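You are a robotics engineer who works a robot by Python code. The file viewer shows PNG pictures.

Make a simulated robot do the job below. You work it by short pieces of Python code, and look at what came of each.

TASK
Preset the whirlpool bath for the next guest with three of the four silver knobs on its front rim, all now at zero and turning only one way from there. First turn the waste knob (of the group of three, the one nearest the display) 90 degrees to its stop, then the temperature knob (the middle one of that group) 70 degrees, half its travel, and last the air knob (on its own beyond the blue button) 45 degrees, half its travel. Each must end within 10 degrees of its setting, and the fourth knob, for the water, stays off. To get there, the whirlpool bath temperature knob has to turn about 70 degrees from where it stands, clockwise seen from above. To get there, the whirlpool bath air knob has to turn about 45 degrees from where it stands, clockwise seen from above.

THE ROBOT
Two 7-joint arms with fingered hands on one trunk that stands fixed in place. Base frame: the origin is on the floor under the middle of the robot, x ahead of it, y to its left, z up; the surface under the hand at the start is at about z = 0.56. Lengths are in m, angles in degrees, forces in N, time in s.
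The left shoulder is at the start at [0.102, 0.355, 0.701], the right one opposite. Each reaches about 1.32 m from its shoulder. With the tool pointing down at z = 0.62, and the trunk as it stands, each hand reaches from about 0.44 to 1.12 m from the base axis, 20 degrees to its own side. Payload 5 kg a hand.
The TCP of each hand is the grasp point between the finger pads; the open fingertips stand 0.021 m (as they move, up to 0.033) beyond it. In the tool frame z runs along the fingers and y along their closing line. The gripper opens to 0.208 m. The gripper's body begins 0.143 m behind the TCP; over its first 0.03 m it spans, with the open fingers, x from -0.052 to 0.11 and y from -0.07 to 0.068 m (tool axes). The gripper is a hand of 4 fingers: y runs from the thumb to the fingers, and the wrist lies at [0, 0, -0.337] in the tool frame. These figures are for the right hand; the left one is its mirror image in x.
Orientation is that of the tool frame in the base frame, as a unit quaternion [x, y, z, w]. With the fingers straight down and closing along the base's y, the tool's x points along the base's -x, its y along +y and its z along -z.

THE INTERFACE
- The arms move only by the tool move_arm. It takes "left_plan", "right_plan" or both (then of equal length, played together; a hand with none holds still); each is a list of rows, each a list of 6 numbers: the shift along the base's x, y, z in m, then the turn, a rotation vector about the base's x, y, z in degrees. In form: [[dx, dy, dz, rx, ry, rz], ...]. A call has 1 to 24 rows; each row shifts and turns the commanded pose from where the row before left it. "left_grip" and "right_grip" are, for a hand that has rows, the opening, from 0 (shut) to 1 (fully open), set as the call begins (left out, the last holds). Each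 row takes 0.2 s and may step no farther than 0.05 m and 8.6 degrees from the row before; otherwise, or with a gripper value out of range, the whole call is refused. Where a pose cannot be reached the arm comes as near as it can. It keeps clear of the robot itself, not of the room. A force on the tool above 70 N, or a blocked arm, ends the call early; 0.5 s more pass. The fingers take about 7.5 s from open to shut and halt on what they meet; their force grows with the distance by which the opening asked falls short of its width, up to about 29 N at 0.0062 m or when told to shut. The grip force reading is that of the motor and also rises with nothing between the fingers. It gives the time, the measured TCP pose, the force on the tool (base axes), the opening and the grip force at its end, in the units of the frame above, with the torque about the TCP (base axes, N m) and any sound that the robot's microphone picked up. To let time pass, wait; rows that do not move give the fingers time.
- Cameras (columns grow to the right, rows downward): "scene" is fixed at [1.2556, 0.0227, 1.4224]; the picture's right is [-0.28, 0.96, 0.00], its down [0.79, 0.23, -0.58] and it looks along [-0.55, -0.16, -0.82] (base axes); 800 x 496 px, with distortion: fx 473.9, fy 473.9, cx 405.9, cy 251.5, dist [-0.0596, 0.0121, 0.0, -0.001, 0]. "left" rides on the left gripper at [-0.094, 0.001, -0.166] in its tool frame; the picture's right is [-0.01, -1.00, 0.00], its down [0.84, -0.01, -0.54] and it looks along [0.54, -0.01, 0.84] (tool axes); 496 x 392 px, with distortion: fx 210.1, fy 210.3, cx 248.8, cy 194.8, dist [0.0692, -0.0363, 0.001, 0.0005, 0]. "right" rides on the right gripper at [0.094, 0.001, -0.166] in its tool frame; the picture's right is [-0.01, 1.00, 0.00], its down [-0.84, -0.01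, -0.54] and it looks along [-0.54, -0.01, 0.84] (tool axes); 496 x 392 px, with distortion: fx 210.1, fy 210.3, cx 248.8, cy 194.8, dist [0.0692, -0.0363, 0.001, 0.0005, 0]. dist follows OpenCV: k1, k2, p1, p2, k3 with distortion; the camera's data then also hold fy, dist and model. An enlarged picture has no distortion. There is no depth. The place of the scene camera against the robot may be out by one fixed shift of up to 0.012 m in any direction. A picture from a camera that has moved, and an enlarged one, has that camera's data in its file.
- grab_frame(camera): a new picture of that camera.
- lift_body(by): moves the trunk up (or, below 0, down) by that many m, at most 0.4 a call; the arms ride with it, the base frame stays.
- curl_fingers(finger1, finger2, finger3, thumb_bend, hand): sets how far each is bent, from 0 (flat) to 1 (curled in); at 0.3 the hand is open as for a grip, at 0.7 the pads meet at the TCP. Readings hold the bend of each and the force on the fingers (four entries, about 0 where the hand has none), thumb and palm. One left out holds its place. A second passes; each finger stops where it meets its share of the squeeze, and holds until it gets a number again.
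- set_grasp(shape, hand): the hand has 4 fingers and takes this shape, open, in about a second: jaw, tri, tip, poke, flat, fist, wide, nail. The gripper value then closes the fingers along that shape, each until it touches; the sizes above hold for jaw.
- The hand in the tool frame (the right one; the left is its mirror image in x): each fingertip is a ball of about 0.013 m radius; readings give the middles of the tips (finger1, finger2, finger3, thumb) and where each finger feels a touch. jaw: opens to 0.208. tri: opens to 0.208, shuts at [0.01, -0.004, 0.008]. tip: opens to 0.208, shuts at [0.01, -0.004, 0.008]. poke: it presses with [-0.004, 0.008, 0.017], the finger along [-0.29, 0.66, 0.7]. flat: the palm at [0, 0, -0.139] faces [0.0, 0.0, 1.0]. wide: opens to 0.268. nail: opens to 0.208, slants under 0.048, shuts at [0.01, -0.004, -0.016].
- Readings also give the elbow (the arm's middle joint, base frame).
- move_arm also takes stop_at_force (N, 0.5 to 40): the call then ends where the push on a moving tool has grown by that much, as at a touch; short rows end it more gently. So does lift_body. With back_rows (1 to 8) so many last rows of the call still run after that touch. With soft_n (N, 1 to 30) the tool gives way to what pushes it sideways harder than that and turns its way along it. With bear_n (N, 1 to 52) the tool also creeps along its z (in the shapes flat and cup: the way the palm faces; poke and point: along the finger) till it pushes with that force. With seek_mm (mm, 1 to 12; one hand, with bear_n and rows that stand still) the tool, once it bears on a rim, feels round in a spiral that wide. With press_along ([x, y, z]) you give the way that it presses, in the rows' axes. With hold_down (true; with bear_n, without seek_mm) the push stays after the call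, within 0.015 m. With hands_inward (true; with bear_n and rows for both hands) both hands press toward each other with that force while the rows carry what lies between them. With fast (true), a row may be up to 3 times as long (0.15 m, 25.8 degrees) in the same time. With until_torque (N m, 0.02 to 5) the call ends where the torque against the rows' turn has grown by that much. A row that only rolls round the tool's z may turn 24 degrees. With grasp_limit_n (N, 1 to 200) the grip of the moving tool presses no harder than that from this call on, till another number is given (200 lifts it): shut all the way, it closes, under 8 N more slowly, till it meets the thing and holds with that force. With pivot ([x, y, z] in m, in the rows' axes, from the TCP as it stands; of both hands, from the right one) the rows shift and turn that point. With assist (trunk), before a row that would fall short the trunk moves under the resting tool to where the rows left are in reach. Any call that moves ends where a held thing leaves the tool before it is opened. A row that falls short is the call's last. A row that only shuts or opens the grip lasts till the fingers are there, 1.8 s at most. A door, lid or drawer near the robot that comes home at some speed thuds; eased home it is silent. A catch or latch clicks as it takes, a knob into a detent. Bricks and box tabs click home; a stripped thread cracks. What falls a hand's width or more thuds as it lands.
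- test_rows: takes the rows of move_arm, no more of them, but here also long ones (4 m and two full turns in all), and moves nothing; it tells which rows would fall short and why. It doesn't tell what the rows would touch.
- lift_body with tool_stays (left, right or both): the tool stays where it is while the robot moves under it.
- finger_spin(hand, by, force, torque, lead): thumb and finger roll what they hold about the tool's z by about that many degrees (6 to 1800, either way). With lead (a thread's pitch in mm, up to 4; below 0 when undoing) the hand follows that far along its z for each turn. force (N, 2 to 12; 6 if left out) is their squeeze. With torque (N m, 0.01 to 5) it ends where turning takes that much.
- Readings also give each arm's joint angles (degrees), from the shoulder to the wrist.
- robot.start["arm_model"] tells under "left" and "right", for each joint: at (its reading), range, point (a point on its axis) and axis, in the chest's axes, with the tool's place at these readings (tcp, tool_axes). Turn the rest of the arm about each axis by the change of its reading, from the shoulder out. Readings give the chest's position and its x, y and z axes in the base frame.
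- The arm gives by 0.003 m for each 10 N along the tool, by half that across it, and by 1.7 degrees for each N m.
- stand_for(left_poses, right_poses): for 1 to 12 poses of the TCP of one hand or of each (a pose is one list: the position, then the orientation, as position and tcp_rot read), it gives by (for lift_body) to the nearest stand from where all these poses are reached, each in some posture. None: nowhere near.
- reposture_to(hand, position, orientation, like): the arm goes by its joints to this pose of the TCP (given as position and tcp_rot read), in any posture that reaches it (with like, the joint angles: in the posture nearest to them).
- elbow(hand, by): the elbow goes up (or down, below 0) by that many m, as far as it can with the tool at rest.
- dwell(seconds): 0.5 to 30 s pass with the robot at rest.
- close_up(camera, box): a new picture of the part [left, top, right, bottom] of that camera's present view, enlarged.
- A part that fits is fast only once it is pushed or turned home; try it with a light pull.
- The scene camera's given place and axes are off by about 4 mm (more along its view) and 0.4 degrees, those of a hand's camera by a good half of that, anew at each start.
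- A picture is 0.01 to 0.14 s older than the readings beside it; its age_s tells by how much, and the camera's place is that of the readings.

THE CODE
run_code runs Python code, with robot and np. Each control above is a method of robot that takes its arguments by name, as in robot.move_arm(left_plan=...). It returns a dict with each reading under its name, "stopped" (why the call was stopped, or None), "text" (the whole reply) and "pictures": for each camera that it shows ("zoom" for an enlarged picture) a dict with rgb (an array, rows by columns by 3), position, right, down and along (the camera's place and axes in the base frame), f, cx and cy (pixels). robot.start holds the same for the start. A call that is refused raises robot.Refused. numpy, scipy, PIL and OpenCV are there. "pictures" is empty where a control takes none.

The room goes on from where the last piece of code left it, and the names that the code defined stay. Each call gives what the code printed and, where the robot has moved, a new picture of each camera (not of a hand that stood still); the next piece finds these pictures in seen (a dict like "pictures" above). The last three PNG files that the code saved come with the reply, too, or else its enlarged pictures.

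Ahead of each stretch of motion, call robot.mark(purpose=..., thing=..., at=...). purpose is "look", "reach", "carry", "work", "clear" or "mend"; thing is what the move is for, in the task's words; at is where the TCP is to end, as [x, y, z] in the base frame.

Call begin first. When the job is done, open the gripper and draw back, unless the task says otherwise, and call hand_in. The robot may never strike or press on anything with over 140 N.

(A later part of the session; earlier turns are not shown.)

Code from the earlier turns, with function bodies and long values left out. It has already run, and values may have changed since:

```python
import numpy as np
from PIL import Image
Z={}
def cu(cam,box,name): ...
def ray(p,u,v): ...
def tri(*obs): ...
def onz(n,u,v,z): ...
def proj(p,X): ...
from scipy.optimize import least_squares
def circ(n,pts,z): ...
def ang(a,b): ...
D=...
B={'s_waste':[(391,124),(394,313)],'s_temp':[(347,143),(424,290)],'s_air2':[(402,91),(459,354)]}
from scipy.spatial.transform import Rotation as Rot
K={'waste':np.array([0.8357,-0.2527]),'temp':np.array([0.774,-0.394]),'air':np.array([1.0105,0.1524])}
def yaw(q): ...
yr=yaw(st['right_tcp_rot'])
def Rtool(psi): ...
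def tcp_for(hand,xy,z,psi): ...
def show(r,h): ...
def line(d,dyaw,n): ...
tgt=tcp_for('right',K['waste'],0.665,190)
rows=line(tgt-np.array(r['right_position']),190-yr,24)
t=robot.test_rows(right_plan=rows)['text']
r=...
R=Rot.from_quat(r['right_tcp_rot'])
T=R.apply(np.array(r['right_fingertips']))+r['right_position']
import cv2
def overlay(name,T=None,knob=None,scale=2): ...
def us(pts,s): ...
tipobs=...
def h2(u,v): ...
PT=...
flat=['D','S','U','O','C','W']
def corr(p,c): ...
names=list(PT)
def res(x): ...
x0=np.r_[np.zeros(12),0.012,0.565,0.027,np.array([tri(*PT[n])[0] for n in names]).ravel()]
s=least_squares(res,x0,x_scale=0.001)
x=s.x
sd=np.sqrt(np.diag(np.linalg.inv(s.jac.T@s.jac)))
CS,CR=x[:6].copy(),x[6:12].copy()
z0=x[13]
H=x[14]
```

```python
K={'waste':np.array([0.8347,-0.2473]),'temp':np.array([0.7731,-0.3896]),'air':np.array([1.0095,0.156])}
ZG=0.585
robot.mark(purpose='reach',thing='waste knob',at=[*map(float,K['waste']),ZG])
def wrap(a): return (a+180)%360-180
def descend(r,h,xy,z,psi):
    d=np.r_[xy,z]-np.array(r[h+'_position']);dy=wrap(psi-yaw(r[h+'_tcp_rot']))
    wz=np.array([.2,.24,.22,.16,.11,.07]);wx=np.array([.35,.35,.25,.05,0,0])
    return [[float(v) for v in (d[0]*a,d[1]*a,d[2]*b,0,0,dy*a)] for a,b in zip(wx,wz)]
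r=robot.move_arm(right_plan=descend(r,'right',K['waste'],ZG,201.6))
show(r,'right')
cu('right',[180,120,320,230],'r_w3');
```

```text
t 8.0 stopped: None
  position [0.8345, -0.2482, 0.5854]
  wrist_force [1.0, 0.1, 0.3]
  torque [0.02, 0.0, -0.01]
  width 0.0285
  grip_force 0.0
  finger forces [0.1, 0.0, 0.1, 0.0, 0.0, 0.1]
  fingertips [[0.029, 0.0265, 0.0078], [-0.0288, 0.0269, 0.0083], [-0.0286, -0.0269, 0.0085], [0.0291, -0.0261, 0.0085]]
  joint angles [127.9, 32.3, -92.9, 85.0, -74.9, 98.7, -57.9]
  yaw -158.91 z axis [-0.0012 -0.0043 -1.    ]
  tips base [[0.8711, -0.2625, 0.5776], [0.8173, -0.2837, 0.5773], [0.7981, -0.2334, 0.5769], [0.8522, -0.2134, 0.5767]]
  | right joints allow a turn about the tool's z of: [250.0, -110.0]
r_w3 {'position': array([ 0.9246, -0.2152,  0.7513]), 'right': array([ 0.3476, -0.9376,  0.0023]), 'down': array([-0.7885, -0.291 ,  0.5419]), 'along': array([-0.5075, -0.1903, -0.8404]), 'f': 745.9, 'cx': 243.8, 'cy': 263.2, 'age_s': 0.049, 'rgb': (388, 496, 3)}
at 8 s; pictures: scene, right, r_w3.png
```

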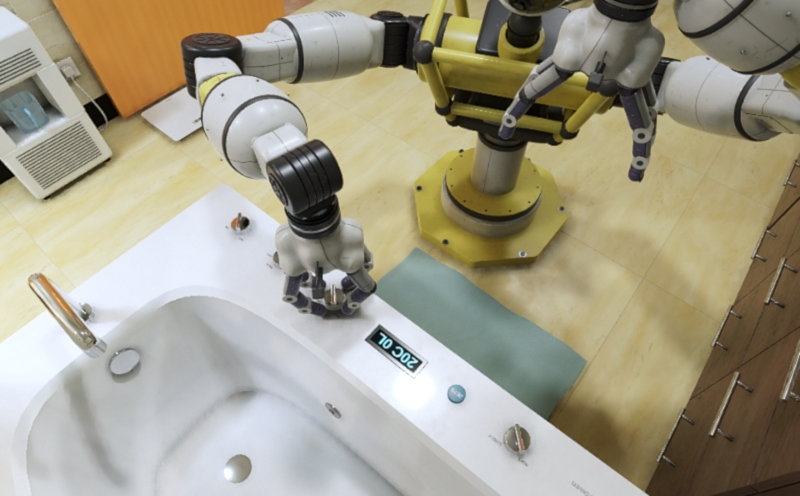

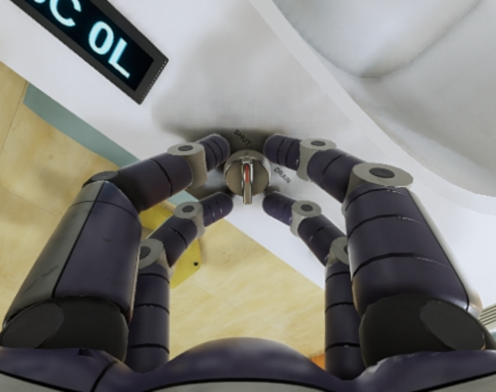

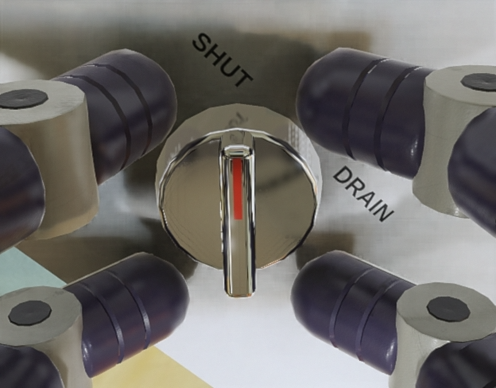

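```python
r=robot.move_arm(right_plan=[[0,0,0,0,0,0]],right_grip=0.0,grasp_limit_n=14)
show(r,'right')
cu('right',[180,120,320,230],'r_w4');
```

```text
t 9.6 stopped: None
  position [0.8342, -0.2477, 0.5856]
  wrist_force [-1.3, 1.1, -0.2]
  torque [0.03, 0.01, 0.02]
  width 0.0
  grip_force 9.5
  finger forces [7.9, 8.2, 8.2, 0.0, 9.1, 0.0]
  fingertips [[0.0287, 0.0135, 0.0078], [-0.0293, 0.0128, 0.008], [-0.0288, -0.0128, 0.0084], [0.0305, -0.0098, 0.0084]]
  joint angles [127.9, 32.3, -92.8, 85.0, -74.9, 98.6, -57.9]
  yaw -158.68 z axis [ 0.0007 -0.0039 -1.    ]
  tips base [[0.8658, -0.2499, 0.5778], [0.8116, -0.2703, 0.5777], [0.8027, -0.2463, 0.5772], [0.8591, -0.2275, 0.5771]]
  | right_touch: [[0.023, 0.0058, 0.0079], [-0.0229, 0.006, 0.0115], [-0.0234, -0.0053, 0.0076], [0.0227, -0.0028, 0.0075]]
  | right joints allow a turn about the tool's z of: [250.0, -110.0]
r_w4 {'position': array([ 0.9242, -0.2147,  0.7515]), 'right': array([ 0.3482, -0.9374,  0.0019]), 'down': array([-0.7886, -0.2918,  0.5412]), 'along': array([-0.5068, -0.19  , -0.8409]), 'f': 745.9, 'cx': 243.8, 'cy': 263.2, 'age_s': 0.036, 'rgb': (388, 496, 3)}
at 10 s; pictures: scene, right, r_w4.png
```

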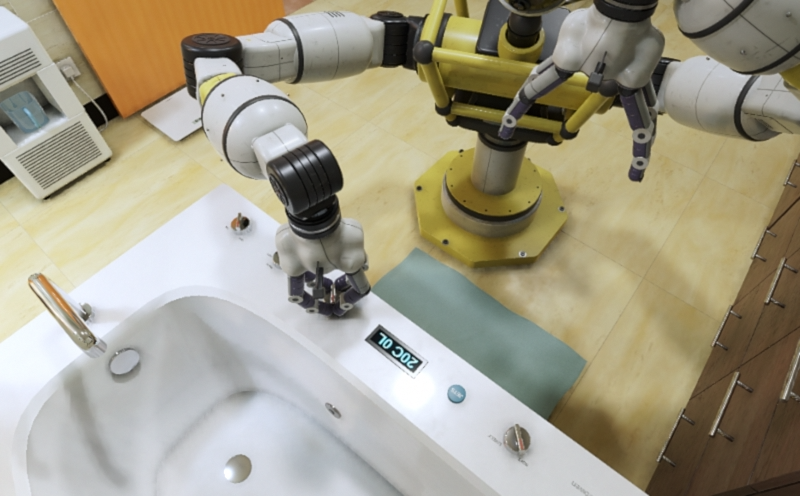

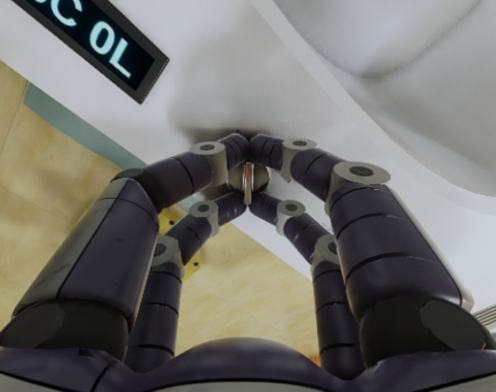

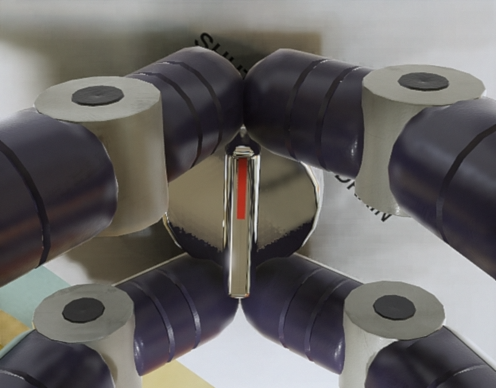

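```python
robot.mark(purpose='work',thing='waste knob',at=[*map(float,K['waste']),ZG])
steps=[3,6]+[8]*8+[6,4,3,2,1.5,1.5,1]
print(sum(steps))
r=robot.move_arm(right_plan=[[0,0,0,0,0,-a] for a in steps],until_torque=0.45)
show(r,'right')
cu('right',[180,120,320,230],'r_w5');
cu('scene',[294,272,374,322],'s_w5');
def red_angle(name,C,centre,z=0.586,rad=0.026):
    p=corr(Z[name],C);im=p['rgb'].astype(int)
    m=(im[...,0]>110)&(im[...,0]>1.7*im[...,1])&(im[...,0]>1.7*im[...,2])&(abs(im[...,1]-im[...,2])<25)
    n,lab,stt,_=cv2.connectedComponentsWithStats(m.astype(np.uint8))
    best=None
    for i in np.argsort(-stt[1:,4])+1:
        v,u=np.nonzero(lab==i)
        d=p['along']+np.outer((u-p['cx'])/p['f'],p['right'])+np.outer((v-p['cy'])/p['f'],p['down'])
        P=(p['position']+d*((z-p['position'][2])/d[:,2])[:,None])[:,:2];c=P.mean(0)
        if np.linalg.norm(c-centre)<rad and len(u)>30:
            w,V=np.linalg.eigh(np.cov(P.T));a=V[:,1]*np.sign(V[:,1]@(c-centre))
            return dict(axis=round(np.degrees(np.arctan2(a[1],a[0])),1),from_centre=round(ang(centre,c),1),length=round(np.sqrt(12*w[1]),4),centre=c-0.0113*a)
print('before',red_angle('r_w3',CR,K['waste']),red_angle('s_waste',CS,K['waste']))
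print('now',red_angle('r_w5',CR,K['waste']),red_angle('s_w5',CS,K['waste']))
```

```text
92.0
t 13.3 stopped: None
  position [0.8345, -0.2486, 0.5851]
  wrist_force [1.5, -3.1, -1.0]
  torque [-0.01, -0.07, 0.33]
  width 0.0
  grip_force 14.2
  finger forces [13.5, 13.7, 15.5, 0.0, 16.5, 0.2]
  fingertips [[0.0291, 0.0107, 0.0074], [-0.0293, 0.0128, 0.008], [-0.0288, -0.0116, 0.0075], [0.0305, -0.0098, 0.0084]]
  joint angles [133.3, 31.8, -100.9, 84.9, -70.0, 94.1, 32.2]
  yaw 109.54 z axis [-0.0028 -0.0005 -1.    ]
  tips base [[0.8341, -0.2796, 0.5777], [0.8126, -0.2253, 0.5771], [0.8358, -0.2176, 0.5776], [0.8539, -0.2741, 0.5767]]
  | right_touch: [[0.023, 0.0043, 0.0081], [-0.0233, 0.0057, 0.0073], [-0.0231, -0.0042, 0.0132], [0.0231, -0.0056, 0.0088]]
  | right joints allow a turn about the tool's z of: [160.0, -200.0]
r_w5 {'position': array([ 0.8666, -0.3367,  0.7527]), 'right': array([-0.9469, -0.3215,  0.0045]), 'down': array([-0.2688,  0.7991,  0.5377]), 'along': array([-0.1765,  0.508 , -0.843 ]), 'f': 745.9, 'cx': 243.8, 'cy': 263.2, 'age_s': 0.026, 'rgb': (388, 496, 3)}
s_w5 {'position': array([1.2556, 0.0227, 1.4224]), 'right': array([-0.279 ,  0.9603,  0.    ]), 'down': array([ 0.7855,  0.2283, -0.5752]), 'along': array([-0.5524, -0.1605, -0.818 ]), 'f': 4707.5, 'cx': 1116.3, 'cy': -204.0, 'age_s': 0.097, 'rgb': (499, 800, 3)}
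before {'axis': np.float64(21.1), 'from_centre': np.float64(11.1), 'length': np.float64(0.0159), 'centre': array([ 0.8353, -0.2492])} {'axis': np.float64(21.7), 'from_centre': np.float64(20.4), 'length': np.float64(0.0171), 'centre': array([ 0.835 , -0.2475])}
now {'axis': np.float64(-68.4), 'from_centre': np.float64(-69.6), 'length': np.float64(0.0171), 'centre': array([ 0.8346, -0.2477])} {'axis': np.float64(-68.6), 'from_centre': np.float64(-72.3), 'length': np.float64(0.0168), 'centre': array([ 0.8343, -0.2485])}
at 13 s; pictures: scene, right, r_w5.png, s_w5.png
```

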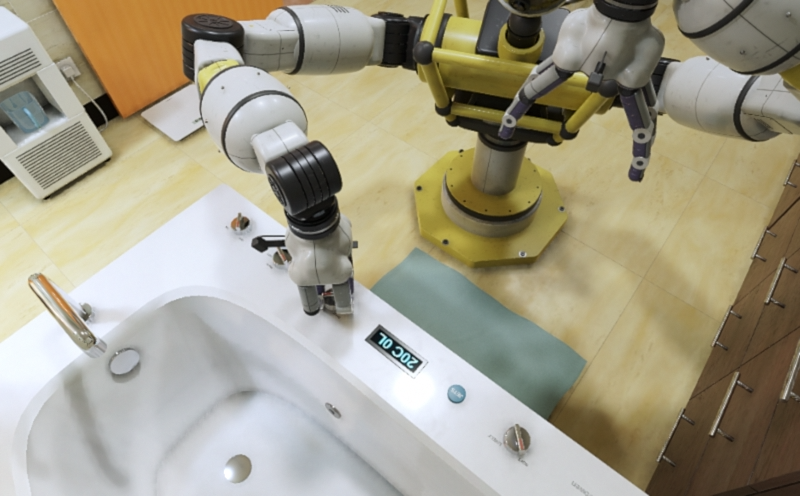

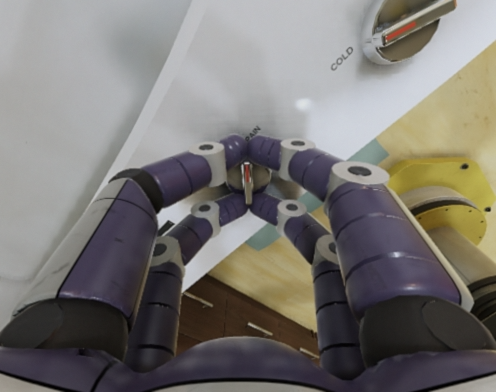

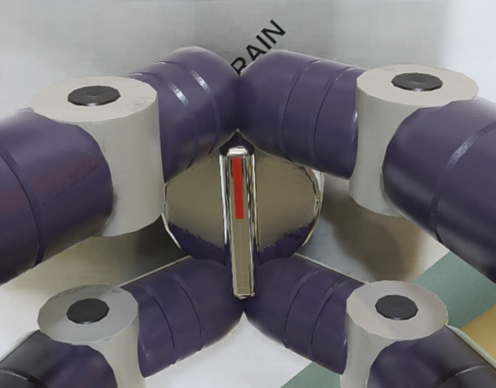

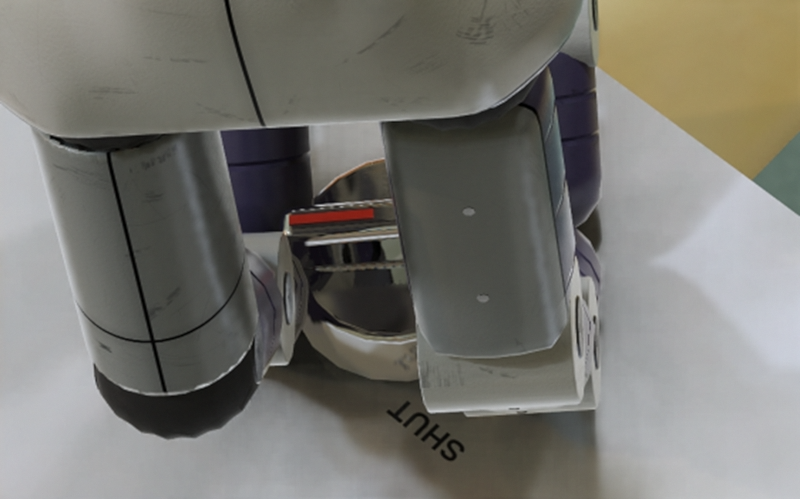

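```python
robot.mark(purpose='clear',thing='waste knob',at=[*map(float,K['waste']),0.63])
r=robot.move_arm(right_plan=[[0,0,0,0,0,0]],right_grip=0.03/0.208)
show(r,'right')
assert r['right_width']>0.024 and max(r['right_finger forces'])<1
p0=np.array(r['right_position']);y0=yaw(r['right_tcp_rot'])
zs=[0.595,0.612,0.626,0.635,0.640]+[0.642]*10+[0.640,0.635,0.626,0.614,0.601,0.591,ZG]
w=np.array([0,0,.5]+[1]*13+[.75,.35,0,0,0,0]);w=w/w.sum()
d=K['temp']-p0[:2];dy=226.5-y0
dz=np.diff(np.r_[p0[2],zs]);print(len(w),len(dz),dy*w.max())
rows=[[float(v) for v in (d[0]*a,d[1]*a,b,0,0,dy*a)] for a,b in zip(w,dz)]
t=robot.test_rows(right_plan=rows)['text'];print(t)
if t.startswith('every'):
    robot.mark(purpose='reach',thing='temperature knob',at=[*map(float,K['temp']),ZG])
    r=robot.move_arm(right_plan=rows)
    show(r,'right')
    cu('right',[180,120,320,230],'r_t3')
    print(red_angle('r_t3',CR,K['temp']))
```

```text
t 14.7 stopped: None
  position [0.8352, -0.2462, 0.5864]
  wrist_force [-0.3, -0.6, 0.5]
  torque [-0.01, 0.0, 0.02]
  width 0.0299
  grip_force 0.1
  finger forces [0.1, 0.0, 0.0, 0.1, 0.0, 0.0]
  fingertips [[0.0296, 0.0275, 0.0091], [-0.0294, 0.0278, 0.0082], [-0.029, -0.0288, 0.0087], [0.0296, -0.0272, 0.0086]]
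  joint angles [133.3, 31.8, -100.9, 84.9, -69.9, 94.1, 32.5]
  yaw 109.38 z axis [-0.0028 -0.0005 -1.    ]
  tips base [[0.8191, -0.2833, 0.5774], [0.7992, -0.2277, 0.5783], [0.8527, -0.2093, 0.5776], [0.8707, -0.2651, 0.5777]]
  | right joints allow a turn about the tool's z of: [160.0, -200.0]
22 22 8.022086637125204
every row is in reach
right fingertips at the last pose, as now bent (base frame): [[0.813, -0.388, 0.576], [0.773, -0.43, 0.577], [0.732, -0.391, 0.577], [0.773, -0.349, 0.576]]
t 19.5 stopped: None
  position [0.7733, -0.3905, 0.5847]
  wrist_force [-0.1, 0.2, -0.2]
  torque [0.05, 0.03, -0.03]
  width 0.0299
  grip_force 0.0
  finger forces [0.1, 0.1, 0.0, 0.0, 0.0, 0.0]
  fingertips [[0.0289, 0.0284, 0.0078], [-0.0294, 0.0278, 0.0082], [-0.029, -0.0288, 0.0087], [0.0296, -0.0272, 0.0086]]
  joint angles [127.1, 49.0, -89.4, 97.0, -76.4, 102.3, -87.1]
  yaw -133.48 z axis [-0.0008  0.0018 -1.    ]
  tips base [[0.8138, -0.3891, 0.5769], [0.7732, -0.4309, 0.5764], [0.7324, -0.3917, 0.576], [0.7739, -0.3503, 0.5762]]
  | right joints allow a turn about the tool's z of: [260.0, -80.0]
r_t3 {'position': array([ 0.8376, -0.3232,  0.7515]), 'right': array([ 0.7174, -0.6967, -0.0014]), 'down': array([-0.5866, -0.6052,  0.5383]), 'along': array([-0.3759, -0.3853, -0.8427]), 'f': 745.9, 'cx': 243.8, 'cy': 263.2, 'age_s': 0.038, 'rgb': (388, 496, 3)}
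{'axis': np.float64(46.8), 'from_centre': np.float64(45.4), 'length': np.float64(0.0116), 'centre': array([ 0.7748, -0.3882])}
at 19 s; pictures: scene, right, r_t3.png
```

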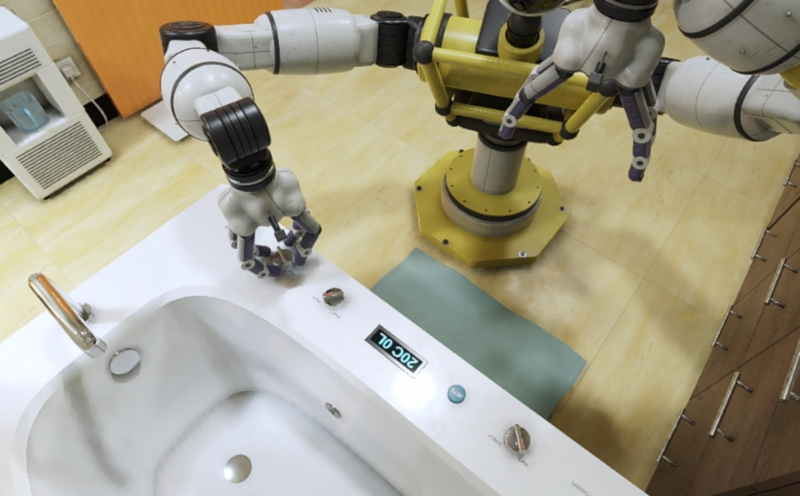

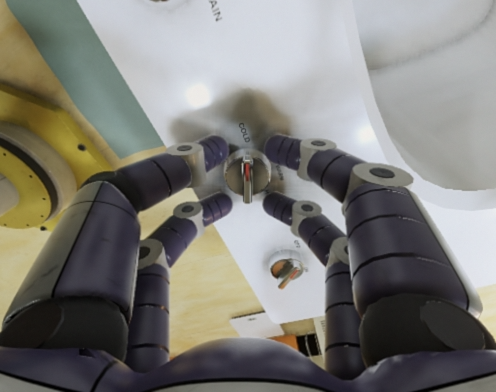

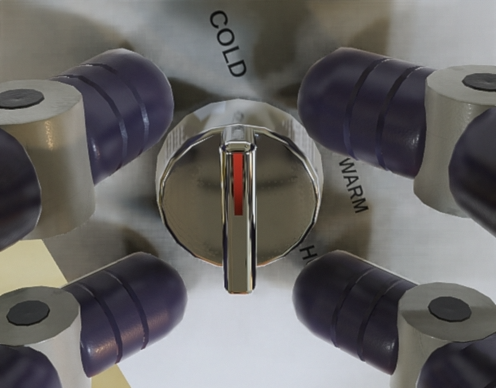

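```python
cu('scene',[294,272,374,322],'s_w6');a=red_angle('s_w6',CS,K['waste']);print('waste',a)
assert abs(a['axis']+68.4)<4
r=robot.move_arm(right_plan=[[0,0,0,0,0,0]],right_grip=0.0,grasp_limit_n=14)
show(r,'right')
assert sum(f>3 for f in r['right_finger forces'])>=3
robot.mark(purpose='work',thing='temperature knob',at=[*map(float,K['temp']),ZG])
steps=[3,6]+[8]*6+[7,4.5,2]
print(sum(steps))
r=robot.move_arm(right_plan=[[0,0,0,0,0,-a] for a in steps],until_torque=0.45)
show(r,'right')
cu('right',[180,120,320,230],'r_t5');cu('scene',[243,232,323,282],'s_t5')
print('now',red_angle('r_t5',CR,K['temp']),red_angle('s_t5',CS,K['temp']))
```

```text
s_w6 {'position': array([1.2556, 0.0227, 1.4224]), 'right': array([-0.279 ,  0.9603,  0.    ]), 'down': array([ 0.7855,  0.2283, -0.5752]), 'along': array([-0.5524, -0.1605, -0.818 ]), 'f': 4707.5, 'cx': 1116.3, 'cy': -204.0, 'age_s': 0.109, 'rgb': (499, 800, 3)}
waste {'axis': np.float64(-68.8), 'from_centre': np.float64(-72.2), 'length': np.float64(0.0169), 'centre': array([ 0.8344, -0.2485])}
t 21.3 stopped: None
  position [0.7734, -0.3904, 0.5845]
  wrist_force [0.1, 1.1, 0.0]
  torque [0.03, -0.06, 0.02]
  width 0.0
  grip_force 9.7
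  finger forces [9.0, 7.2, 8.1, 0.1, 8.6, 0.0]
  fingertips [[0.0289, 0.0132, 0.0085], [-0.029, 0.0121, 0.0082], [-0.0295, -0.0118, 0.0076], [0.0298, -0.012, 0.0078]]
  joint angles [127.0, 49.0, -89.4, 97.1, -76.5, 102.2, -87.1]
  yaw -133.48 z axis [ 0.0037  0.0016 -1.    ]
  tips base [[0.8029, -0.3785, 0.5761], [0.7623, -0.4198, 0.5762], [0.7446, -0.4037, 0.5768], [0.7852, -0.3605, 0.5768]]
  | right_touch: [[0.0227, 0.0061, 0.0107], [-0.0228, 0.0042, 0.0079], [-0.0213, -0.0039, 0.0085], [0.0227, -0.0051, 0.0092]]
  | right joints allow a turn about the tool's z of: [260.0, -80.0]
70.5
t 24.5 stopped: None
  position [0.7718, -0.3896, 0.5841]
  wrist_force [-0.2, 0.0, -0.5]
  torque [0.05, 0.06, 0.01]
  width 0.0005
  grip_force 10.1
  finger forces [10.1, 8.6, 9.6, 0.0, 9.2, 0.1]
  fingertips [[0.0287, 0.0128, 0.0084], [-0.0291, 0.0109, 0.0079], [-0.0295, -0.0118, 0.0076], [0.0298, -0.012, 0.0078]]
  joint angles [130.9, 48.8, -94.8, 97.1, -74.5, 99.6, -17.3]
  yaw 156.46 z axis [ 0.0024  0.0015 -1.    ]
  tips base [[0.793, -0.4128, 0.5757], [0.7408, -0.388, 0.5761], [0.7495, -0.367, 0.5765], [0.8039, -0.3905, 0.5764]]
  | right_touch: [[0.0231, 0.0054, 0.0104], [-0.0225, 0.0038, 0.008], [-0.023, -0.0049, 0.0084], [0.0227, -0.0048, 0.0081]]
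  | right joints allow a turn about the tool's z of: [190.0, -150.0]
r_t5 {'position': array([ 0.8585, -0.4276,  0.7514]), 'right': array([-0.4164, -0.9092,  0.0008]), 'down': array([-0.767 ,  0.3517,  0.5367]), 'along': array([-0.4883,  0.2228, -0.8438]), 'f': 745.9, 'cx': 243.8, 'cy': 263.2, 'age_s': 0.032, 'rgb': (388, 496, 3)}
s_t5 {'position': array([1.2556, 0.0227, 1.4224]), 'right': array([-0.279 ,  0.9603,  0.    ]), 'down': array([ 0.7855,  0.2283, -0.5752]), 'along': array([-0.5524, -0.1605, -0.818 ]), 'f': 4685.0, 'cx': 1620.3, 'cy': 194.7, 'age_s': 0.102, 'rgb': (499, 800, 3)}
now {'axis': np.float64(-24.1), 'from_centre': np.float64(-21.2), 'length': np.float64(0.017), 'centre': array([ 0.7735, -0.3891])} {'axis': np.float64(49.1), 'from_centre': np.float64(-27.2), 'length': np.float64(0.0021), 'centre': array([ 0.7829, -0.407 ])}
at 25 s; pictures: scene, right, s_w6.png, r_t5.png, s_t5.png
```

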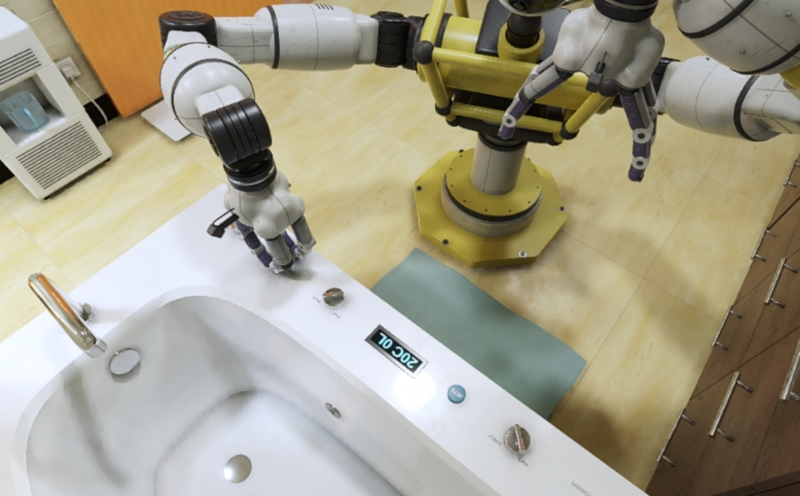

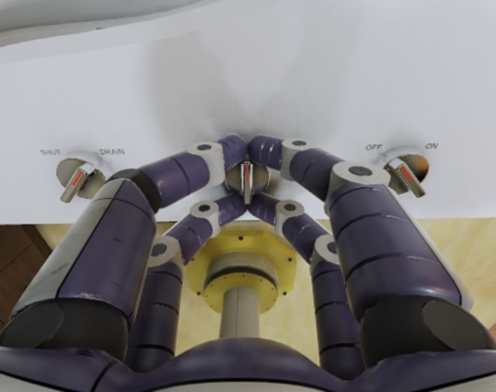

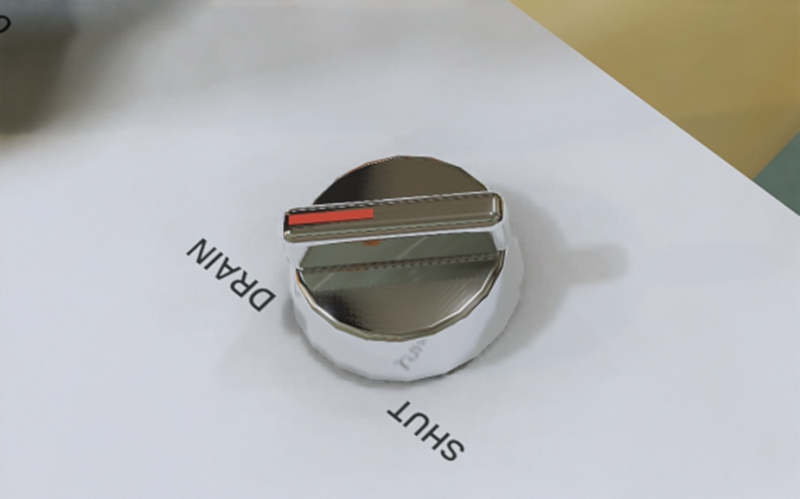

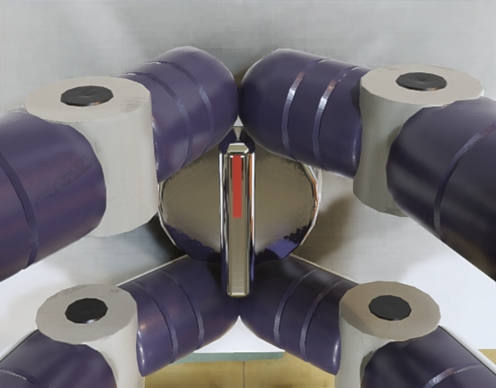

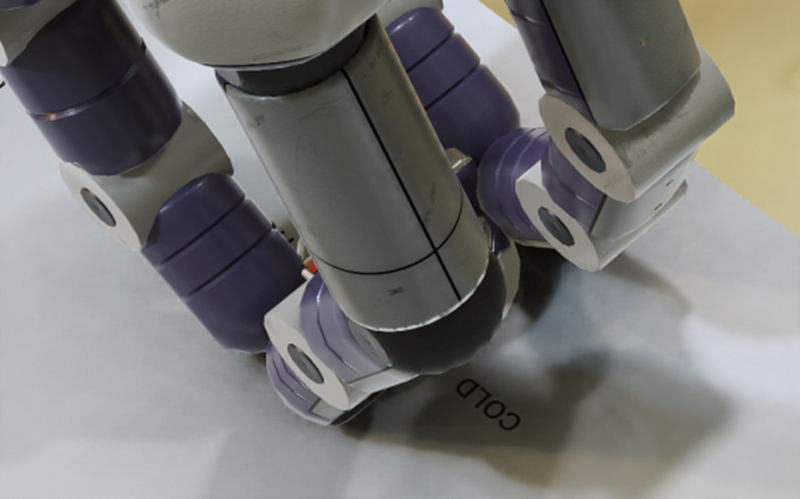

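```python
robot.mark(purpose='clear',thing='temperature knob',at=[*map(float,K['temp']),0.75])
r=robot.move_arm(right_plan=[[0,0,0,0,0,0]],right_grip=0.03/0.208)
show(r,'right')
assert r['right_width']>0.024 and max(r['right_finger forces'])<1
n=24
rz=[.01,.018,.024,.026,.026,.024,.019,.012,.006]
rrows=[[0,0,z,0,0,0] for z in rz]+[[0]*6]*(n-len(rz))
p0=np.array(r['left_position']);d=np.r_[K['air'],0.635]-p0;dy=21.5-yaw(r['left_tcp_rot'])
s_=np.linspace(0,1,n+1);e=(1-np.cos(np.pi*s_))/2
wx=np.diff(1-(1-e)**1.3);wz=np.diff(e**1.3)
lrows=[[float(v) for v in (d[0]*a,d[1]*a,d[2]*b,0,0,dy*a)] for a,b in zip(wx,wz)]
t=robot.test_rows(left_plan=lrows,right_plan=rrows)['text'];print(t)
if t.startswith('every'):
    robot.mark(purpose='reach',thing='air knob',at=[*map(float,K['air']),ZG])
    r=robot.move_arm(left_plan=lrows,right_plan=rrows,left_grip=0.03/0.208,right_grip=0.4)
    show(r,'left');show(r,'right')
    cu('left',[190,105,310,200],'l_a2');cu('scene',[243,232,323,282],'s_t6')
    print('air',red_angle('l_a2',np.zeros(6),K['air']),'temp',red_angle('s_t6',CS,K['temp']))
    R=Rot.from_quat(r['left_tcp_rot']);TL=R.apply(np.array(r['left_fingertips']))+r['left_position']
    overlay('l_a2',TL,(*K['air'],0.5594,21.5))
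```

```text
t 26.4 stopped: None
  position [0.7719, -0.3895, 0.5844]
  wrist_force [0.6, -0.3, 0.4]
  torque [-0.02, 0.05, 0.01]
  width 0.03
  grip_force 0.1
  finger forces [0.1, 0.0, 0.1, 0.0, 0.0, 0.1]
  fingertips [[0.0287, 0.0281, 0.0089], [-0.0289, 0.0283, 0.008], [-0.0293, -0.0285, 0.008], [0.0289, -0.0284, 0.0091]]
  joint angles [130.9, 48.8, -94.8, 97.1, -74.5, 99.7, -17.3]
  yaw 156.46 z axis [ 0.0024  0.0015 -1.    ]
  tips base [[0.787, -0.4267, 0.5755], [0.7341, -0.4039, 0.5763], [0.7564, -0.3517, 0.5764], [0.8098, -0.375, 0.5754]]
  | right joints allow a turn about the tool's z of: [190.0, -150.0]
every row is in reach
left fingertips at the last pose, as now bent (base frame): [[0.995, 0.275, 0.626], [0.941, 0.254, 0.626], [1.027, 0.036, 0.626], [1.081, 0.057, 0.626]]
right fingertips at the last pose, as now bent (base frame): [[0.787, -0.427, 0.741], [0.735, -0.403, 0.742], [0.757, -0.352, 0.742], [0.81, -0.376, 0.741]]
t 31.4 stopped: None
  position [1.01, 0.1543, 0.6348]
  wrist_force [-0.3, -0.5, 0.2]
  torque [0.04, 0.0, -0.02]
  width 0.0302
  grip_force 0.2
  finger forces [0.0, 0.0, 0.0, 0.0, 0.0, 0.1]
  fingertips [[-0.0286, 0.0278, 0.0081], [0.0293, 0.0278, 0.0082], [0.0291, -0.0263, 0.0087], [-0.0283, -0.0275, 0.0079]]
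  joint angles [128.9, 0.9, -103.4, 27.5, -69.5, 101.8, -42.4]
  yaw 21.32 z axis [-0.0023  0.0016 -1.    ]
  tips base [[1.0265, 0.1906, 0.6267], [0.9726, 0.1696, 0.6267], [0.9924, 0.1192, 0.6261], [1.0463, 0.139, 0.6268]]
  | left joints allow a turn about the tool's z of: [130.0, -210.0]
  | right joints allow a turn about the tool's z of: [200.0, -150.0]
t 31.4 stopped: None
  position [0.7713, -0.389, 0.7494]
  wrist_force [0.9, -0.7, -1.2]
  torque [0.01, -0.01, 0.04]
  width 0.0823
  grip_force 0.0
  finger forces [0.0, 0.0, 0.1, 0.0, 0.0, 0.1]
  fingertips [[0.0292, 0.0538, 0.0091], [-0.0286, 0.0537, 0.0094], [-0.0292, -0.054, 0.0087], [0.0285, -0.0544, 0.0086]]
  joint angles [145.5, 42.8, -99.8, 85.1, -64.5, 107.0, -21.9]
  yaw 155.87 z axis [-0.0015  0.0024 -1.    ]
  tips base [[0.7759, -0.45, 0.7401], [0.7232, -0.4263, 0.74], [0.7667, -0.3278, 0.7409], [0.8195, -0.351, 0.7408]]
  | left joints allow a turn about the tool's z of: [130.0, -210.0]
  | right joints allow a turn about the tool's z of: [200.0, -150.0]
l_a2 {'position': array([1.0973, 0.1909, 0.8003]), 'right': array([ 0.3754, -0.9269, -0.0058]), 'down': array([-0.7789, -0.3189,  0.54  ]), 'along': array([-0.5024, -0.1982, -0.8416]), 'f': 867.3, 'cx': 243.1, 'cy': 366.3, 'age_s': 0.031, 'rgb': (388, 496, 3)}
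s_t6 {'position': array([1.2556, 0.0227, 1.4224]), 'right': array([-0.279 ,  0.9603,  0.    ]), 'down': array([ 0.7855,  0.2283, -0.5752]), 'along': array([-0.5524, -0.1605, -0.818 ]), 'f': 4685.0, 'cx': 1620.3, 'cy': 194.7, 'age_s': 0.083, 'rgb': (499, 800, 3)}
air None temp {'axis': np.float64(-23.7), 'from_centre': np.float64(-28.4), 'length': np.float64(0.0171), 'centre': array([ 0.7729, -0.3906])}
at 31 s; pictures: scene, right, left, s_t6.png, l_a2.png
```

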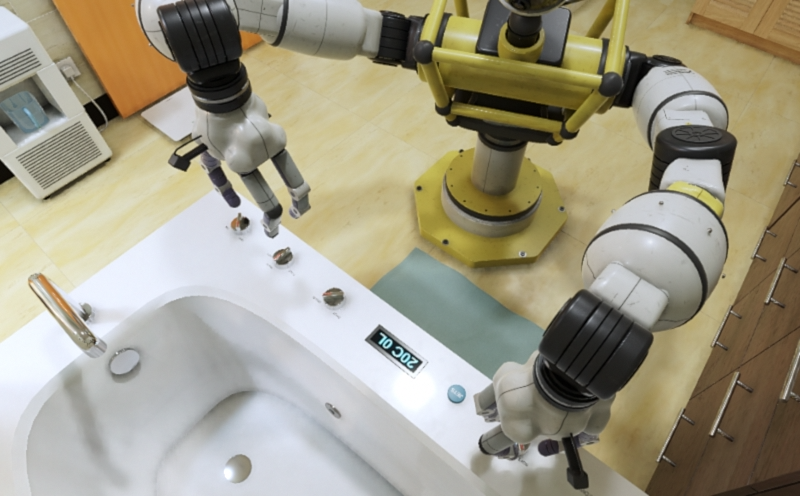

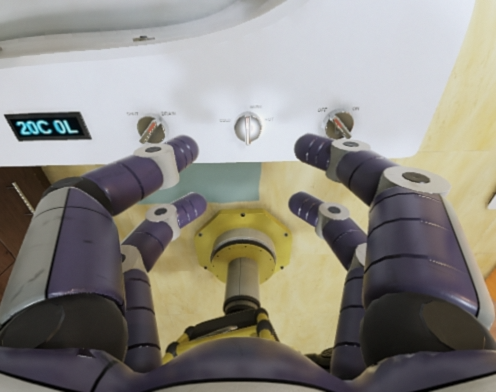

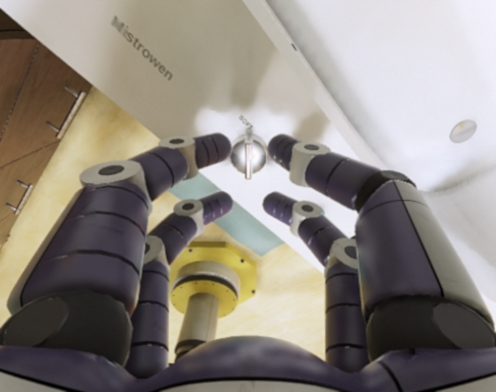

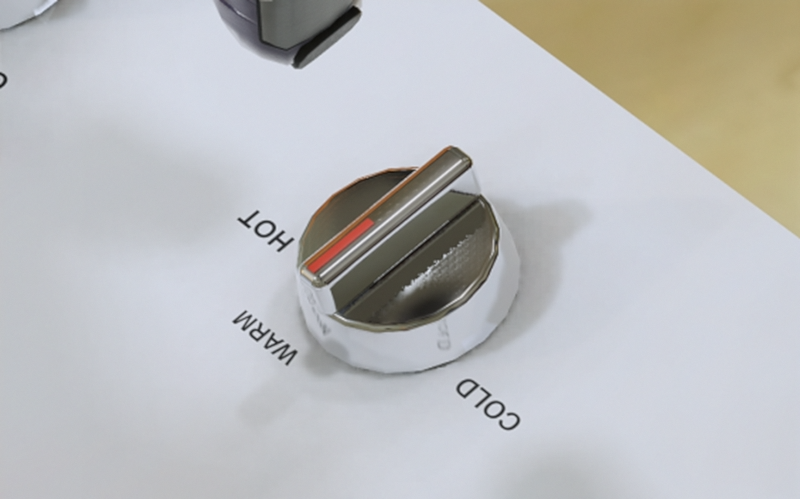

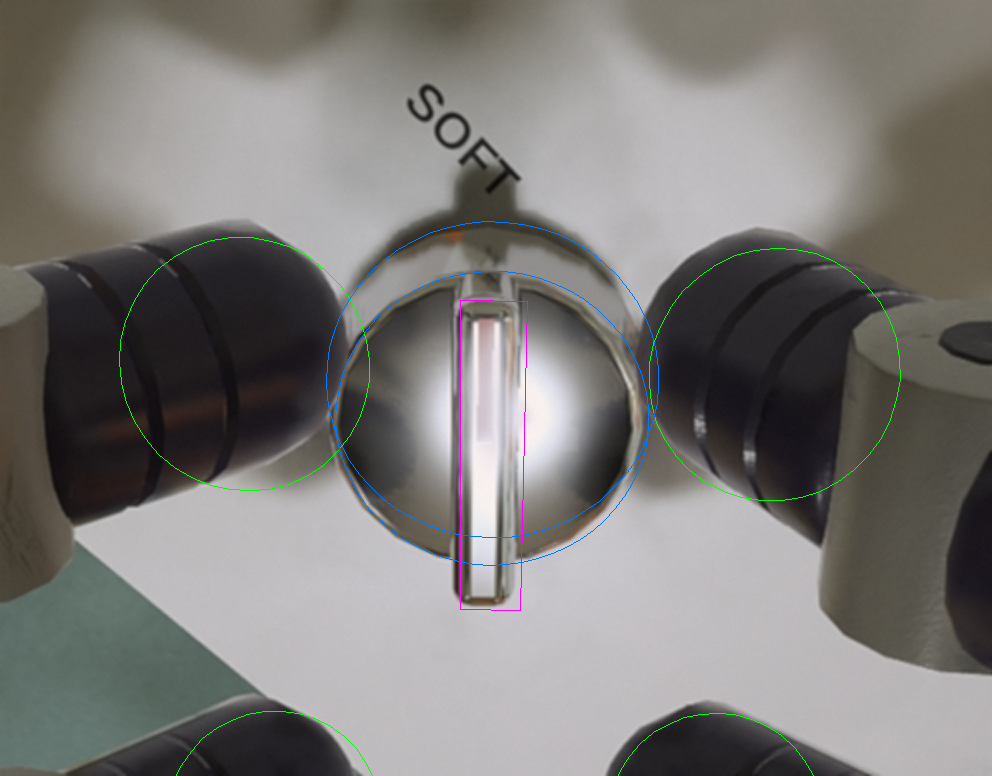

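```python
cu('scene',[470,400,590,475],'s_lh');Z['s_lhc']=corr(Z['s_lh'],CS)
overlay('s_lhc',TL,(*K['air'],0.5594,21.5),1.5)
cu('left',[190,125,310,220],'l_a3')
overlay('l_a3',TL,(*K['air'],0.5594,21.5))
lo=[(TL[0],us([(245,220),(295,245),(335,288),(349,340),(340,395),(315,430),(280,455)],2)),
(TL[3],us([(755,227),(700,245),(660,280),(640,330),(642,385),(662,432),(700,465)],2)),
(TL[1],us([(255,694),(300,712),(335,745),(350,772)],2)),
(TL[2],us([(705,702),(660,718),(628,745),(611,772)],2))]
def resl(c):
    p=corr(Z['l_a2'],c);o=[]
    for t,pts in lo:
        for u,v in pts:
            oo,d=ray(p,u,v);o.append((np.linalg.norm(np.cross(d,t-oo))-0.0123)/0.0007)
    return np.r_[o,c[:3]/0.002,c[3:]/np.radians(0.2)]
CL=least_squares(resl,np.zeros(6),x_scale=0.001).x;print(CL[:3],np.degrees(CL[3:]))
Z['l2c']=corr(Z['l_a2'],CL)
print('bar mid',onz('l2c',*h2(484,453),0.5855))
print(tri(('l2c',*h2(484,453)),('s_air2c',430.5,222.5)))
```

```text
s_lh {'position': array([1.2556, 0.0227, 1.4224]), 'right': array([-0.279 ,  0.9603,  0.    ]), 'down': array([ 0.7855,  0.2283, -0.5752]), 'along': array([-0.5524, -0.1605, -0.818 ]), 'f': 2993.4, 'cx': -399.4, 'cy': -944.8, 'age_s': 0.083, 'rgb': (499, 800, 3)}
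l_a3 {'position': array([1.0973, 0.1909, 0.8003]), 'right': array([ 0.3754, -0.9269, -0.0058]), 'down': array([-0.7789, -0.3189,  0.54  ]), 'along': array([-0.5024, -0.1982, -0.8416]), 'f': 863.7, 'cx': 243.1, 'cy': 284.6, 'age_s': 0.031, 'rgb': (388, 496, 3)}
[0.0016 0.0016 0.0021] [-0.0217  0.0427 -0.0009]
bar mid [1.0087 0.1549 0.5855]
(array([1.0112, 0.1555, 0.5905]), [0.0005, 0.0005])
at 31 s; pictures: s_lh.png, s_lhc.png, l_a3.png
```

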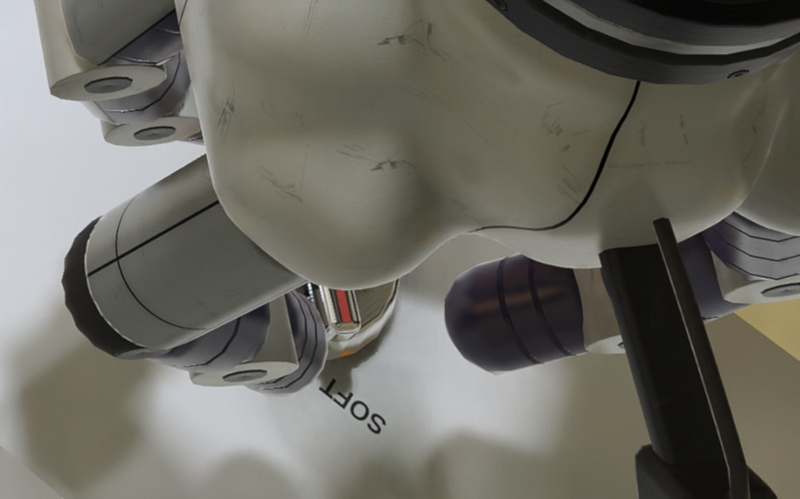

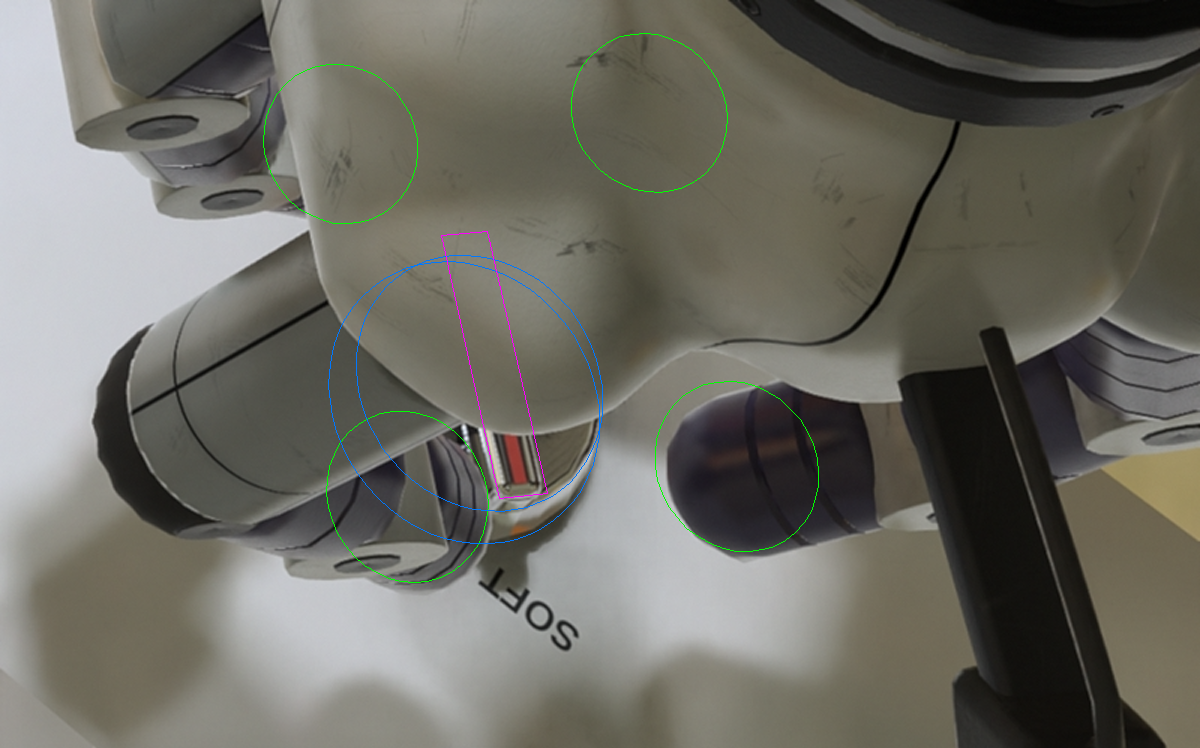

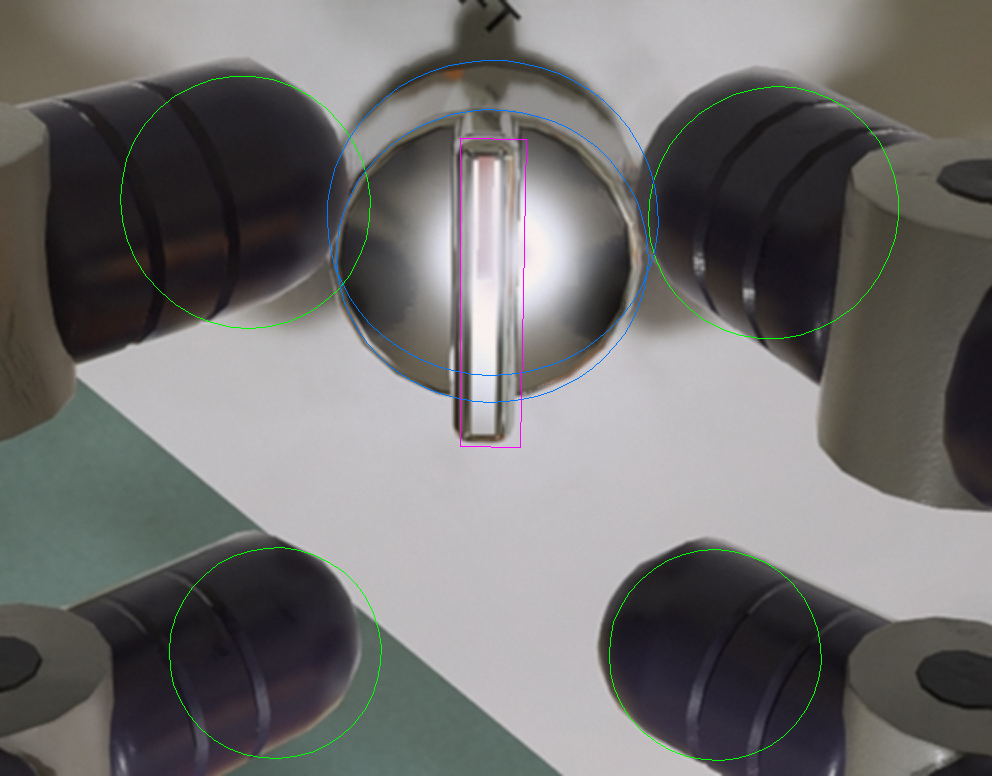

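```python
K['air']=np.array([1.0088,0.1551])
robot.mark(purpose='reach',thing='air knob',at=[*map(float,K['air']),ZG])
r=robot.move_arm(left_plan=descend(r,'left',K['air'],ZG,21.4))
show(r,'left')
assert max(r['left_finger forces'])<1 and np.linalg.norm(r['left_wrist_force'])<3
assert np.linalg.norm(np.array(r['left_position'])-np.r_[K['air'],ZG])<0.003
r=robot.move_arm(left_plan=[[0,0,0,0,0,0]],left_grip=0.0,grasp_limit_n=14)
show(r,'left')
cu('left',[180,120,320,230],'l_a4')
print(red_angle('l_a4',CL,K['air']),red_angle('s_air2',CS,K['air']))
```

```text
t 33.0 stopped: None
  position [1.0085, 0.1545, 0.5842]
  wrist_force [0.3, 0.1, 0.6]
  torque [0.05, 0.01, 0.02]
  width 0.0302
  grip_force 0.1
  finger forces [0.1, 0.0, 0.0, 0.0, 0.0, 0.0]
  fingertips [[-0.0286, 0.0278, 0.0081], [0.0293, 0.0278, 0.0082], [0.0291, -0.0263, 0.0087], [-0.0283, -0.0275, 0.0079]]
  joint angles [126.9, 4.6, -103.4, 35.9, -70.2, 97.6, -38.2]
  yaw 21.2 z axis [-0.0004  0.002  -1.    ]
  tips base [[1.0251, 0.1908, 0.5762], [0.9711, 0.1698, 0.576], [0.9909, 0.1195, 0.5754], [1.0448, 0.1391, 0.5763]]
  | left joints allow a turn about the tool's z of: [130.0, -210.0]
t 34.8 stopped: None
  position [1.0092, 0.1553, 0.5853]
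  wrist_force [0.5, 0.0, 0.2]
  torque [0.05, 0.01, 0.01]
  width 0.0009
  grip_force 10.4
  finger forces [10.3, 9.7, 9.9, 0.0, 8.0, 0.0]
  fingertips [[-0.0287, 0.0126, 0.0083], [0.0293, 0.0129, 0.008], [0.0288, -0.0115, 0.0075], [-0.0303, -0.0127, 0.0081]]
  joint angles [126.9, 4.6, -103.4, 36.0, -70.2, 97.6, -38.2]
  yaw 21.2 z axis [-0.0007  0.0039 -1.    ]
  tips base [[1.0314, 0.1775, 0.5771], [0.9772, 0.1568, 0.5773], [0.9865, 0.1342, 0.5777], [1.042, 0.1545, 0.5772]]
  | left_touch: [[-0.0233, 0.0074, 0.0134], [0.0227, 0.005, 0.0076], [0.024, -0.0029, 0.0084], [-0.0231, -0.0047, 0.0089]]
  | left joints allow a turn about the tool's z of: [130.0, -210.0]
l_a4 {'position': array([1.0969, 0.1896, 0.7487]), 'right': array([ 0.3773, -0.9261, -0.0036]), 'down': array([-0.7793, -0.3196,  0.539 ]), 'along': array([-0.5003, -0.2006, -0.8422]), 'f': 745.9, 'cx': 243.8, 'cy': 263.2, 'age_s': 0.037, 'rgb': (388, 496, 3)}
{'axis': np.float64(19.4), 'from_centre': np.float64(14.0), 'length': np.float64(0.0127), 'centre': array([1.0115, 0.1547])} {'axis': np.float64(21.5), 'from_centre': np.float64(25.4), 'length': np.float64(0.0169), 'centre': array([1.0098, 0.1564])}
at 35 s; pictures: scene, left, l_a4.png
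```

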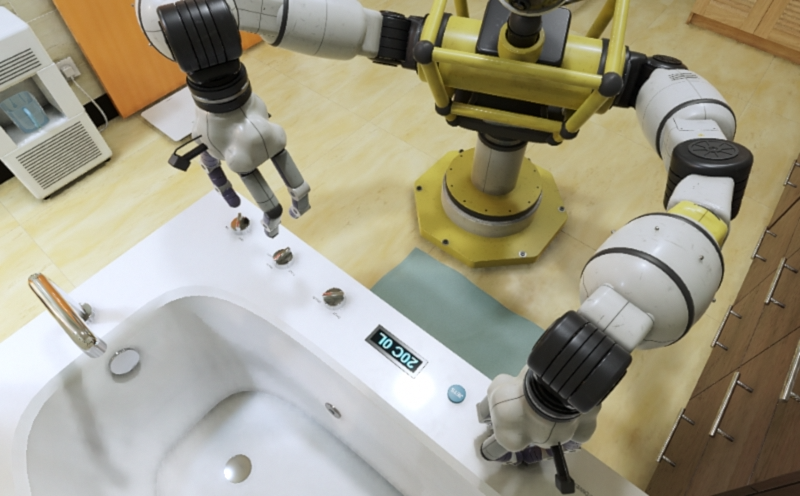

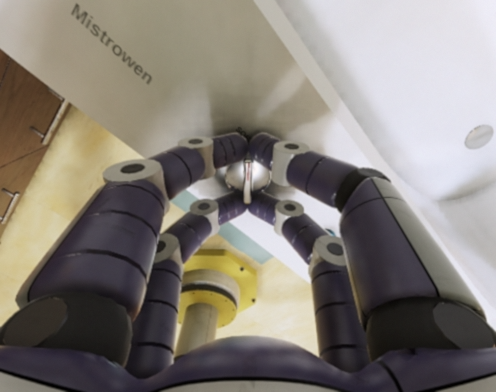

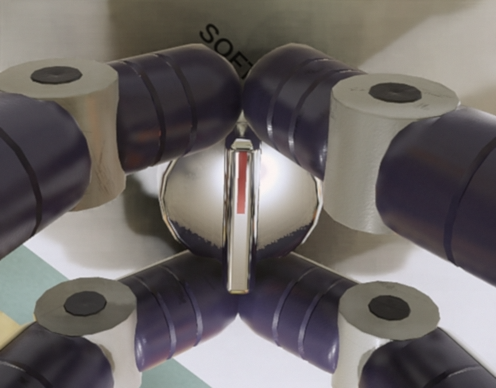

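```python
robot.mark(purpose='work',thing='air knob',at=[*map(float,K['air']),ZG])
steps=[3,6,7.5,8,8,6.5,4,2];print(sum(steps))
r=robot.move_arm(left_plan=[[0,0,0,0,0,-a] for a in steps],until_torque=0.45)
show(r,'left')
cu('left',[180,120,320,230],'l_a5')
print(red_angle('l_a5',CL,K['air']))
```

```text
45.0
t 36.7 stopped: None
  position [1.009, 0.1555, 0.5849]
  wrist_force [-7.2, -1.7, -0.8]
  torque [-0.03, 0.03, 0.01]
  width 0.0001
  grip_force 13.9
  finger forces [11.3, 12.6, 16.4, 0.0, 11.9, 0.0]
  fingertips [[-0.0287, 0.0126, 0.0083], [0.029, 0.012, 0.0075], [0.0288, -0.0115, 0.0075], [-0.0303, -0.0127, 0.0081]]
  joint angles [126.0, 5.0, -100.3, 36.2, -73.0, 98.4, -82.8]
  yaw -23.65 z axis [-0.002   0.0004 -1.    ]
  tips base [[1.0403, 0.1555, 0.5765], [0.9872, 0.1781, 0.5775], [0.978, 0.1565, 0.5775], [1.0316, 0.1317, 0.5767]]
  | left_touch: [[-0.023, 0.0056, 0.0118], [0.0234, 0.0048, 0.0081], [0.023, -0.0039, 0.0098], [-0.0227, -0.0031, 0.008]]
  | left joints allow a turn about the tool's z of: [90.0, -260.0]
l_a5 {'position': array([1.0972, 0.1185, 0.7499]), 'right': array([-0.3897, -0.921 ,  0.0007]), 'down': array([-0.7752,  0.3284,  0.5397]), 'along': array([-0.4973,  0.2097, -0.8419]), 'f': 745.9, 'cx': 243.8, 'cy': 263.2, 'age_s': 0.024, 'rgb': (388, 496, 3)}
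{'axis': np.float64(-24.8), 'from_centre': np.float64(-27.4), 'length': np.float64(0.0164), 'centre': array([1.0092, 0.1543])}
at 37 s; pictures: scene, left, l_a5.png
```

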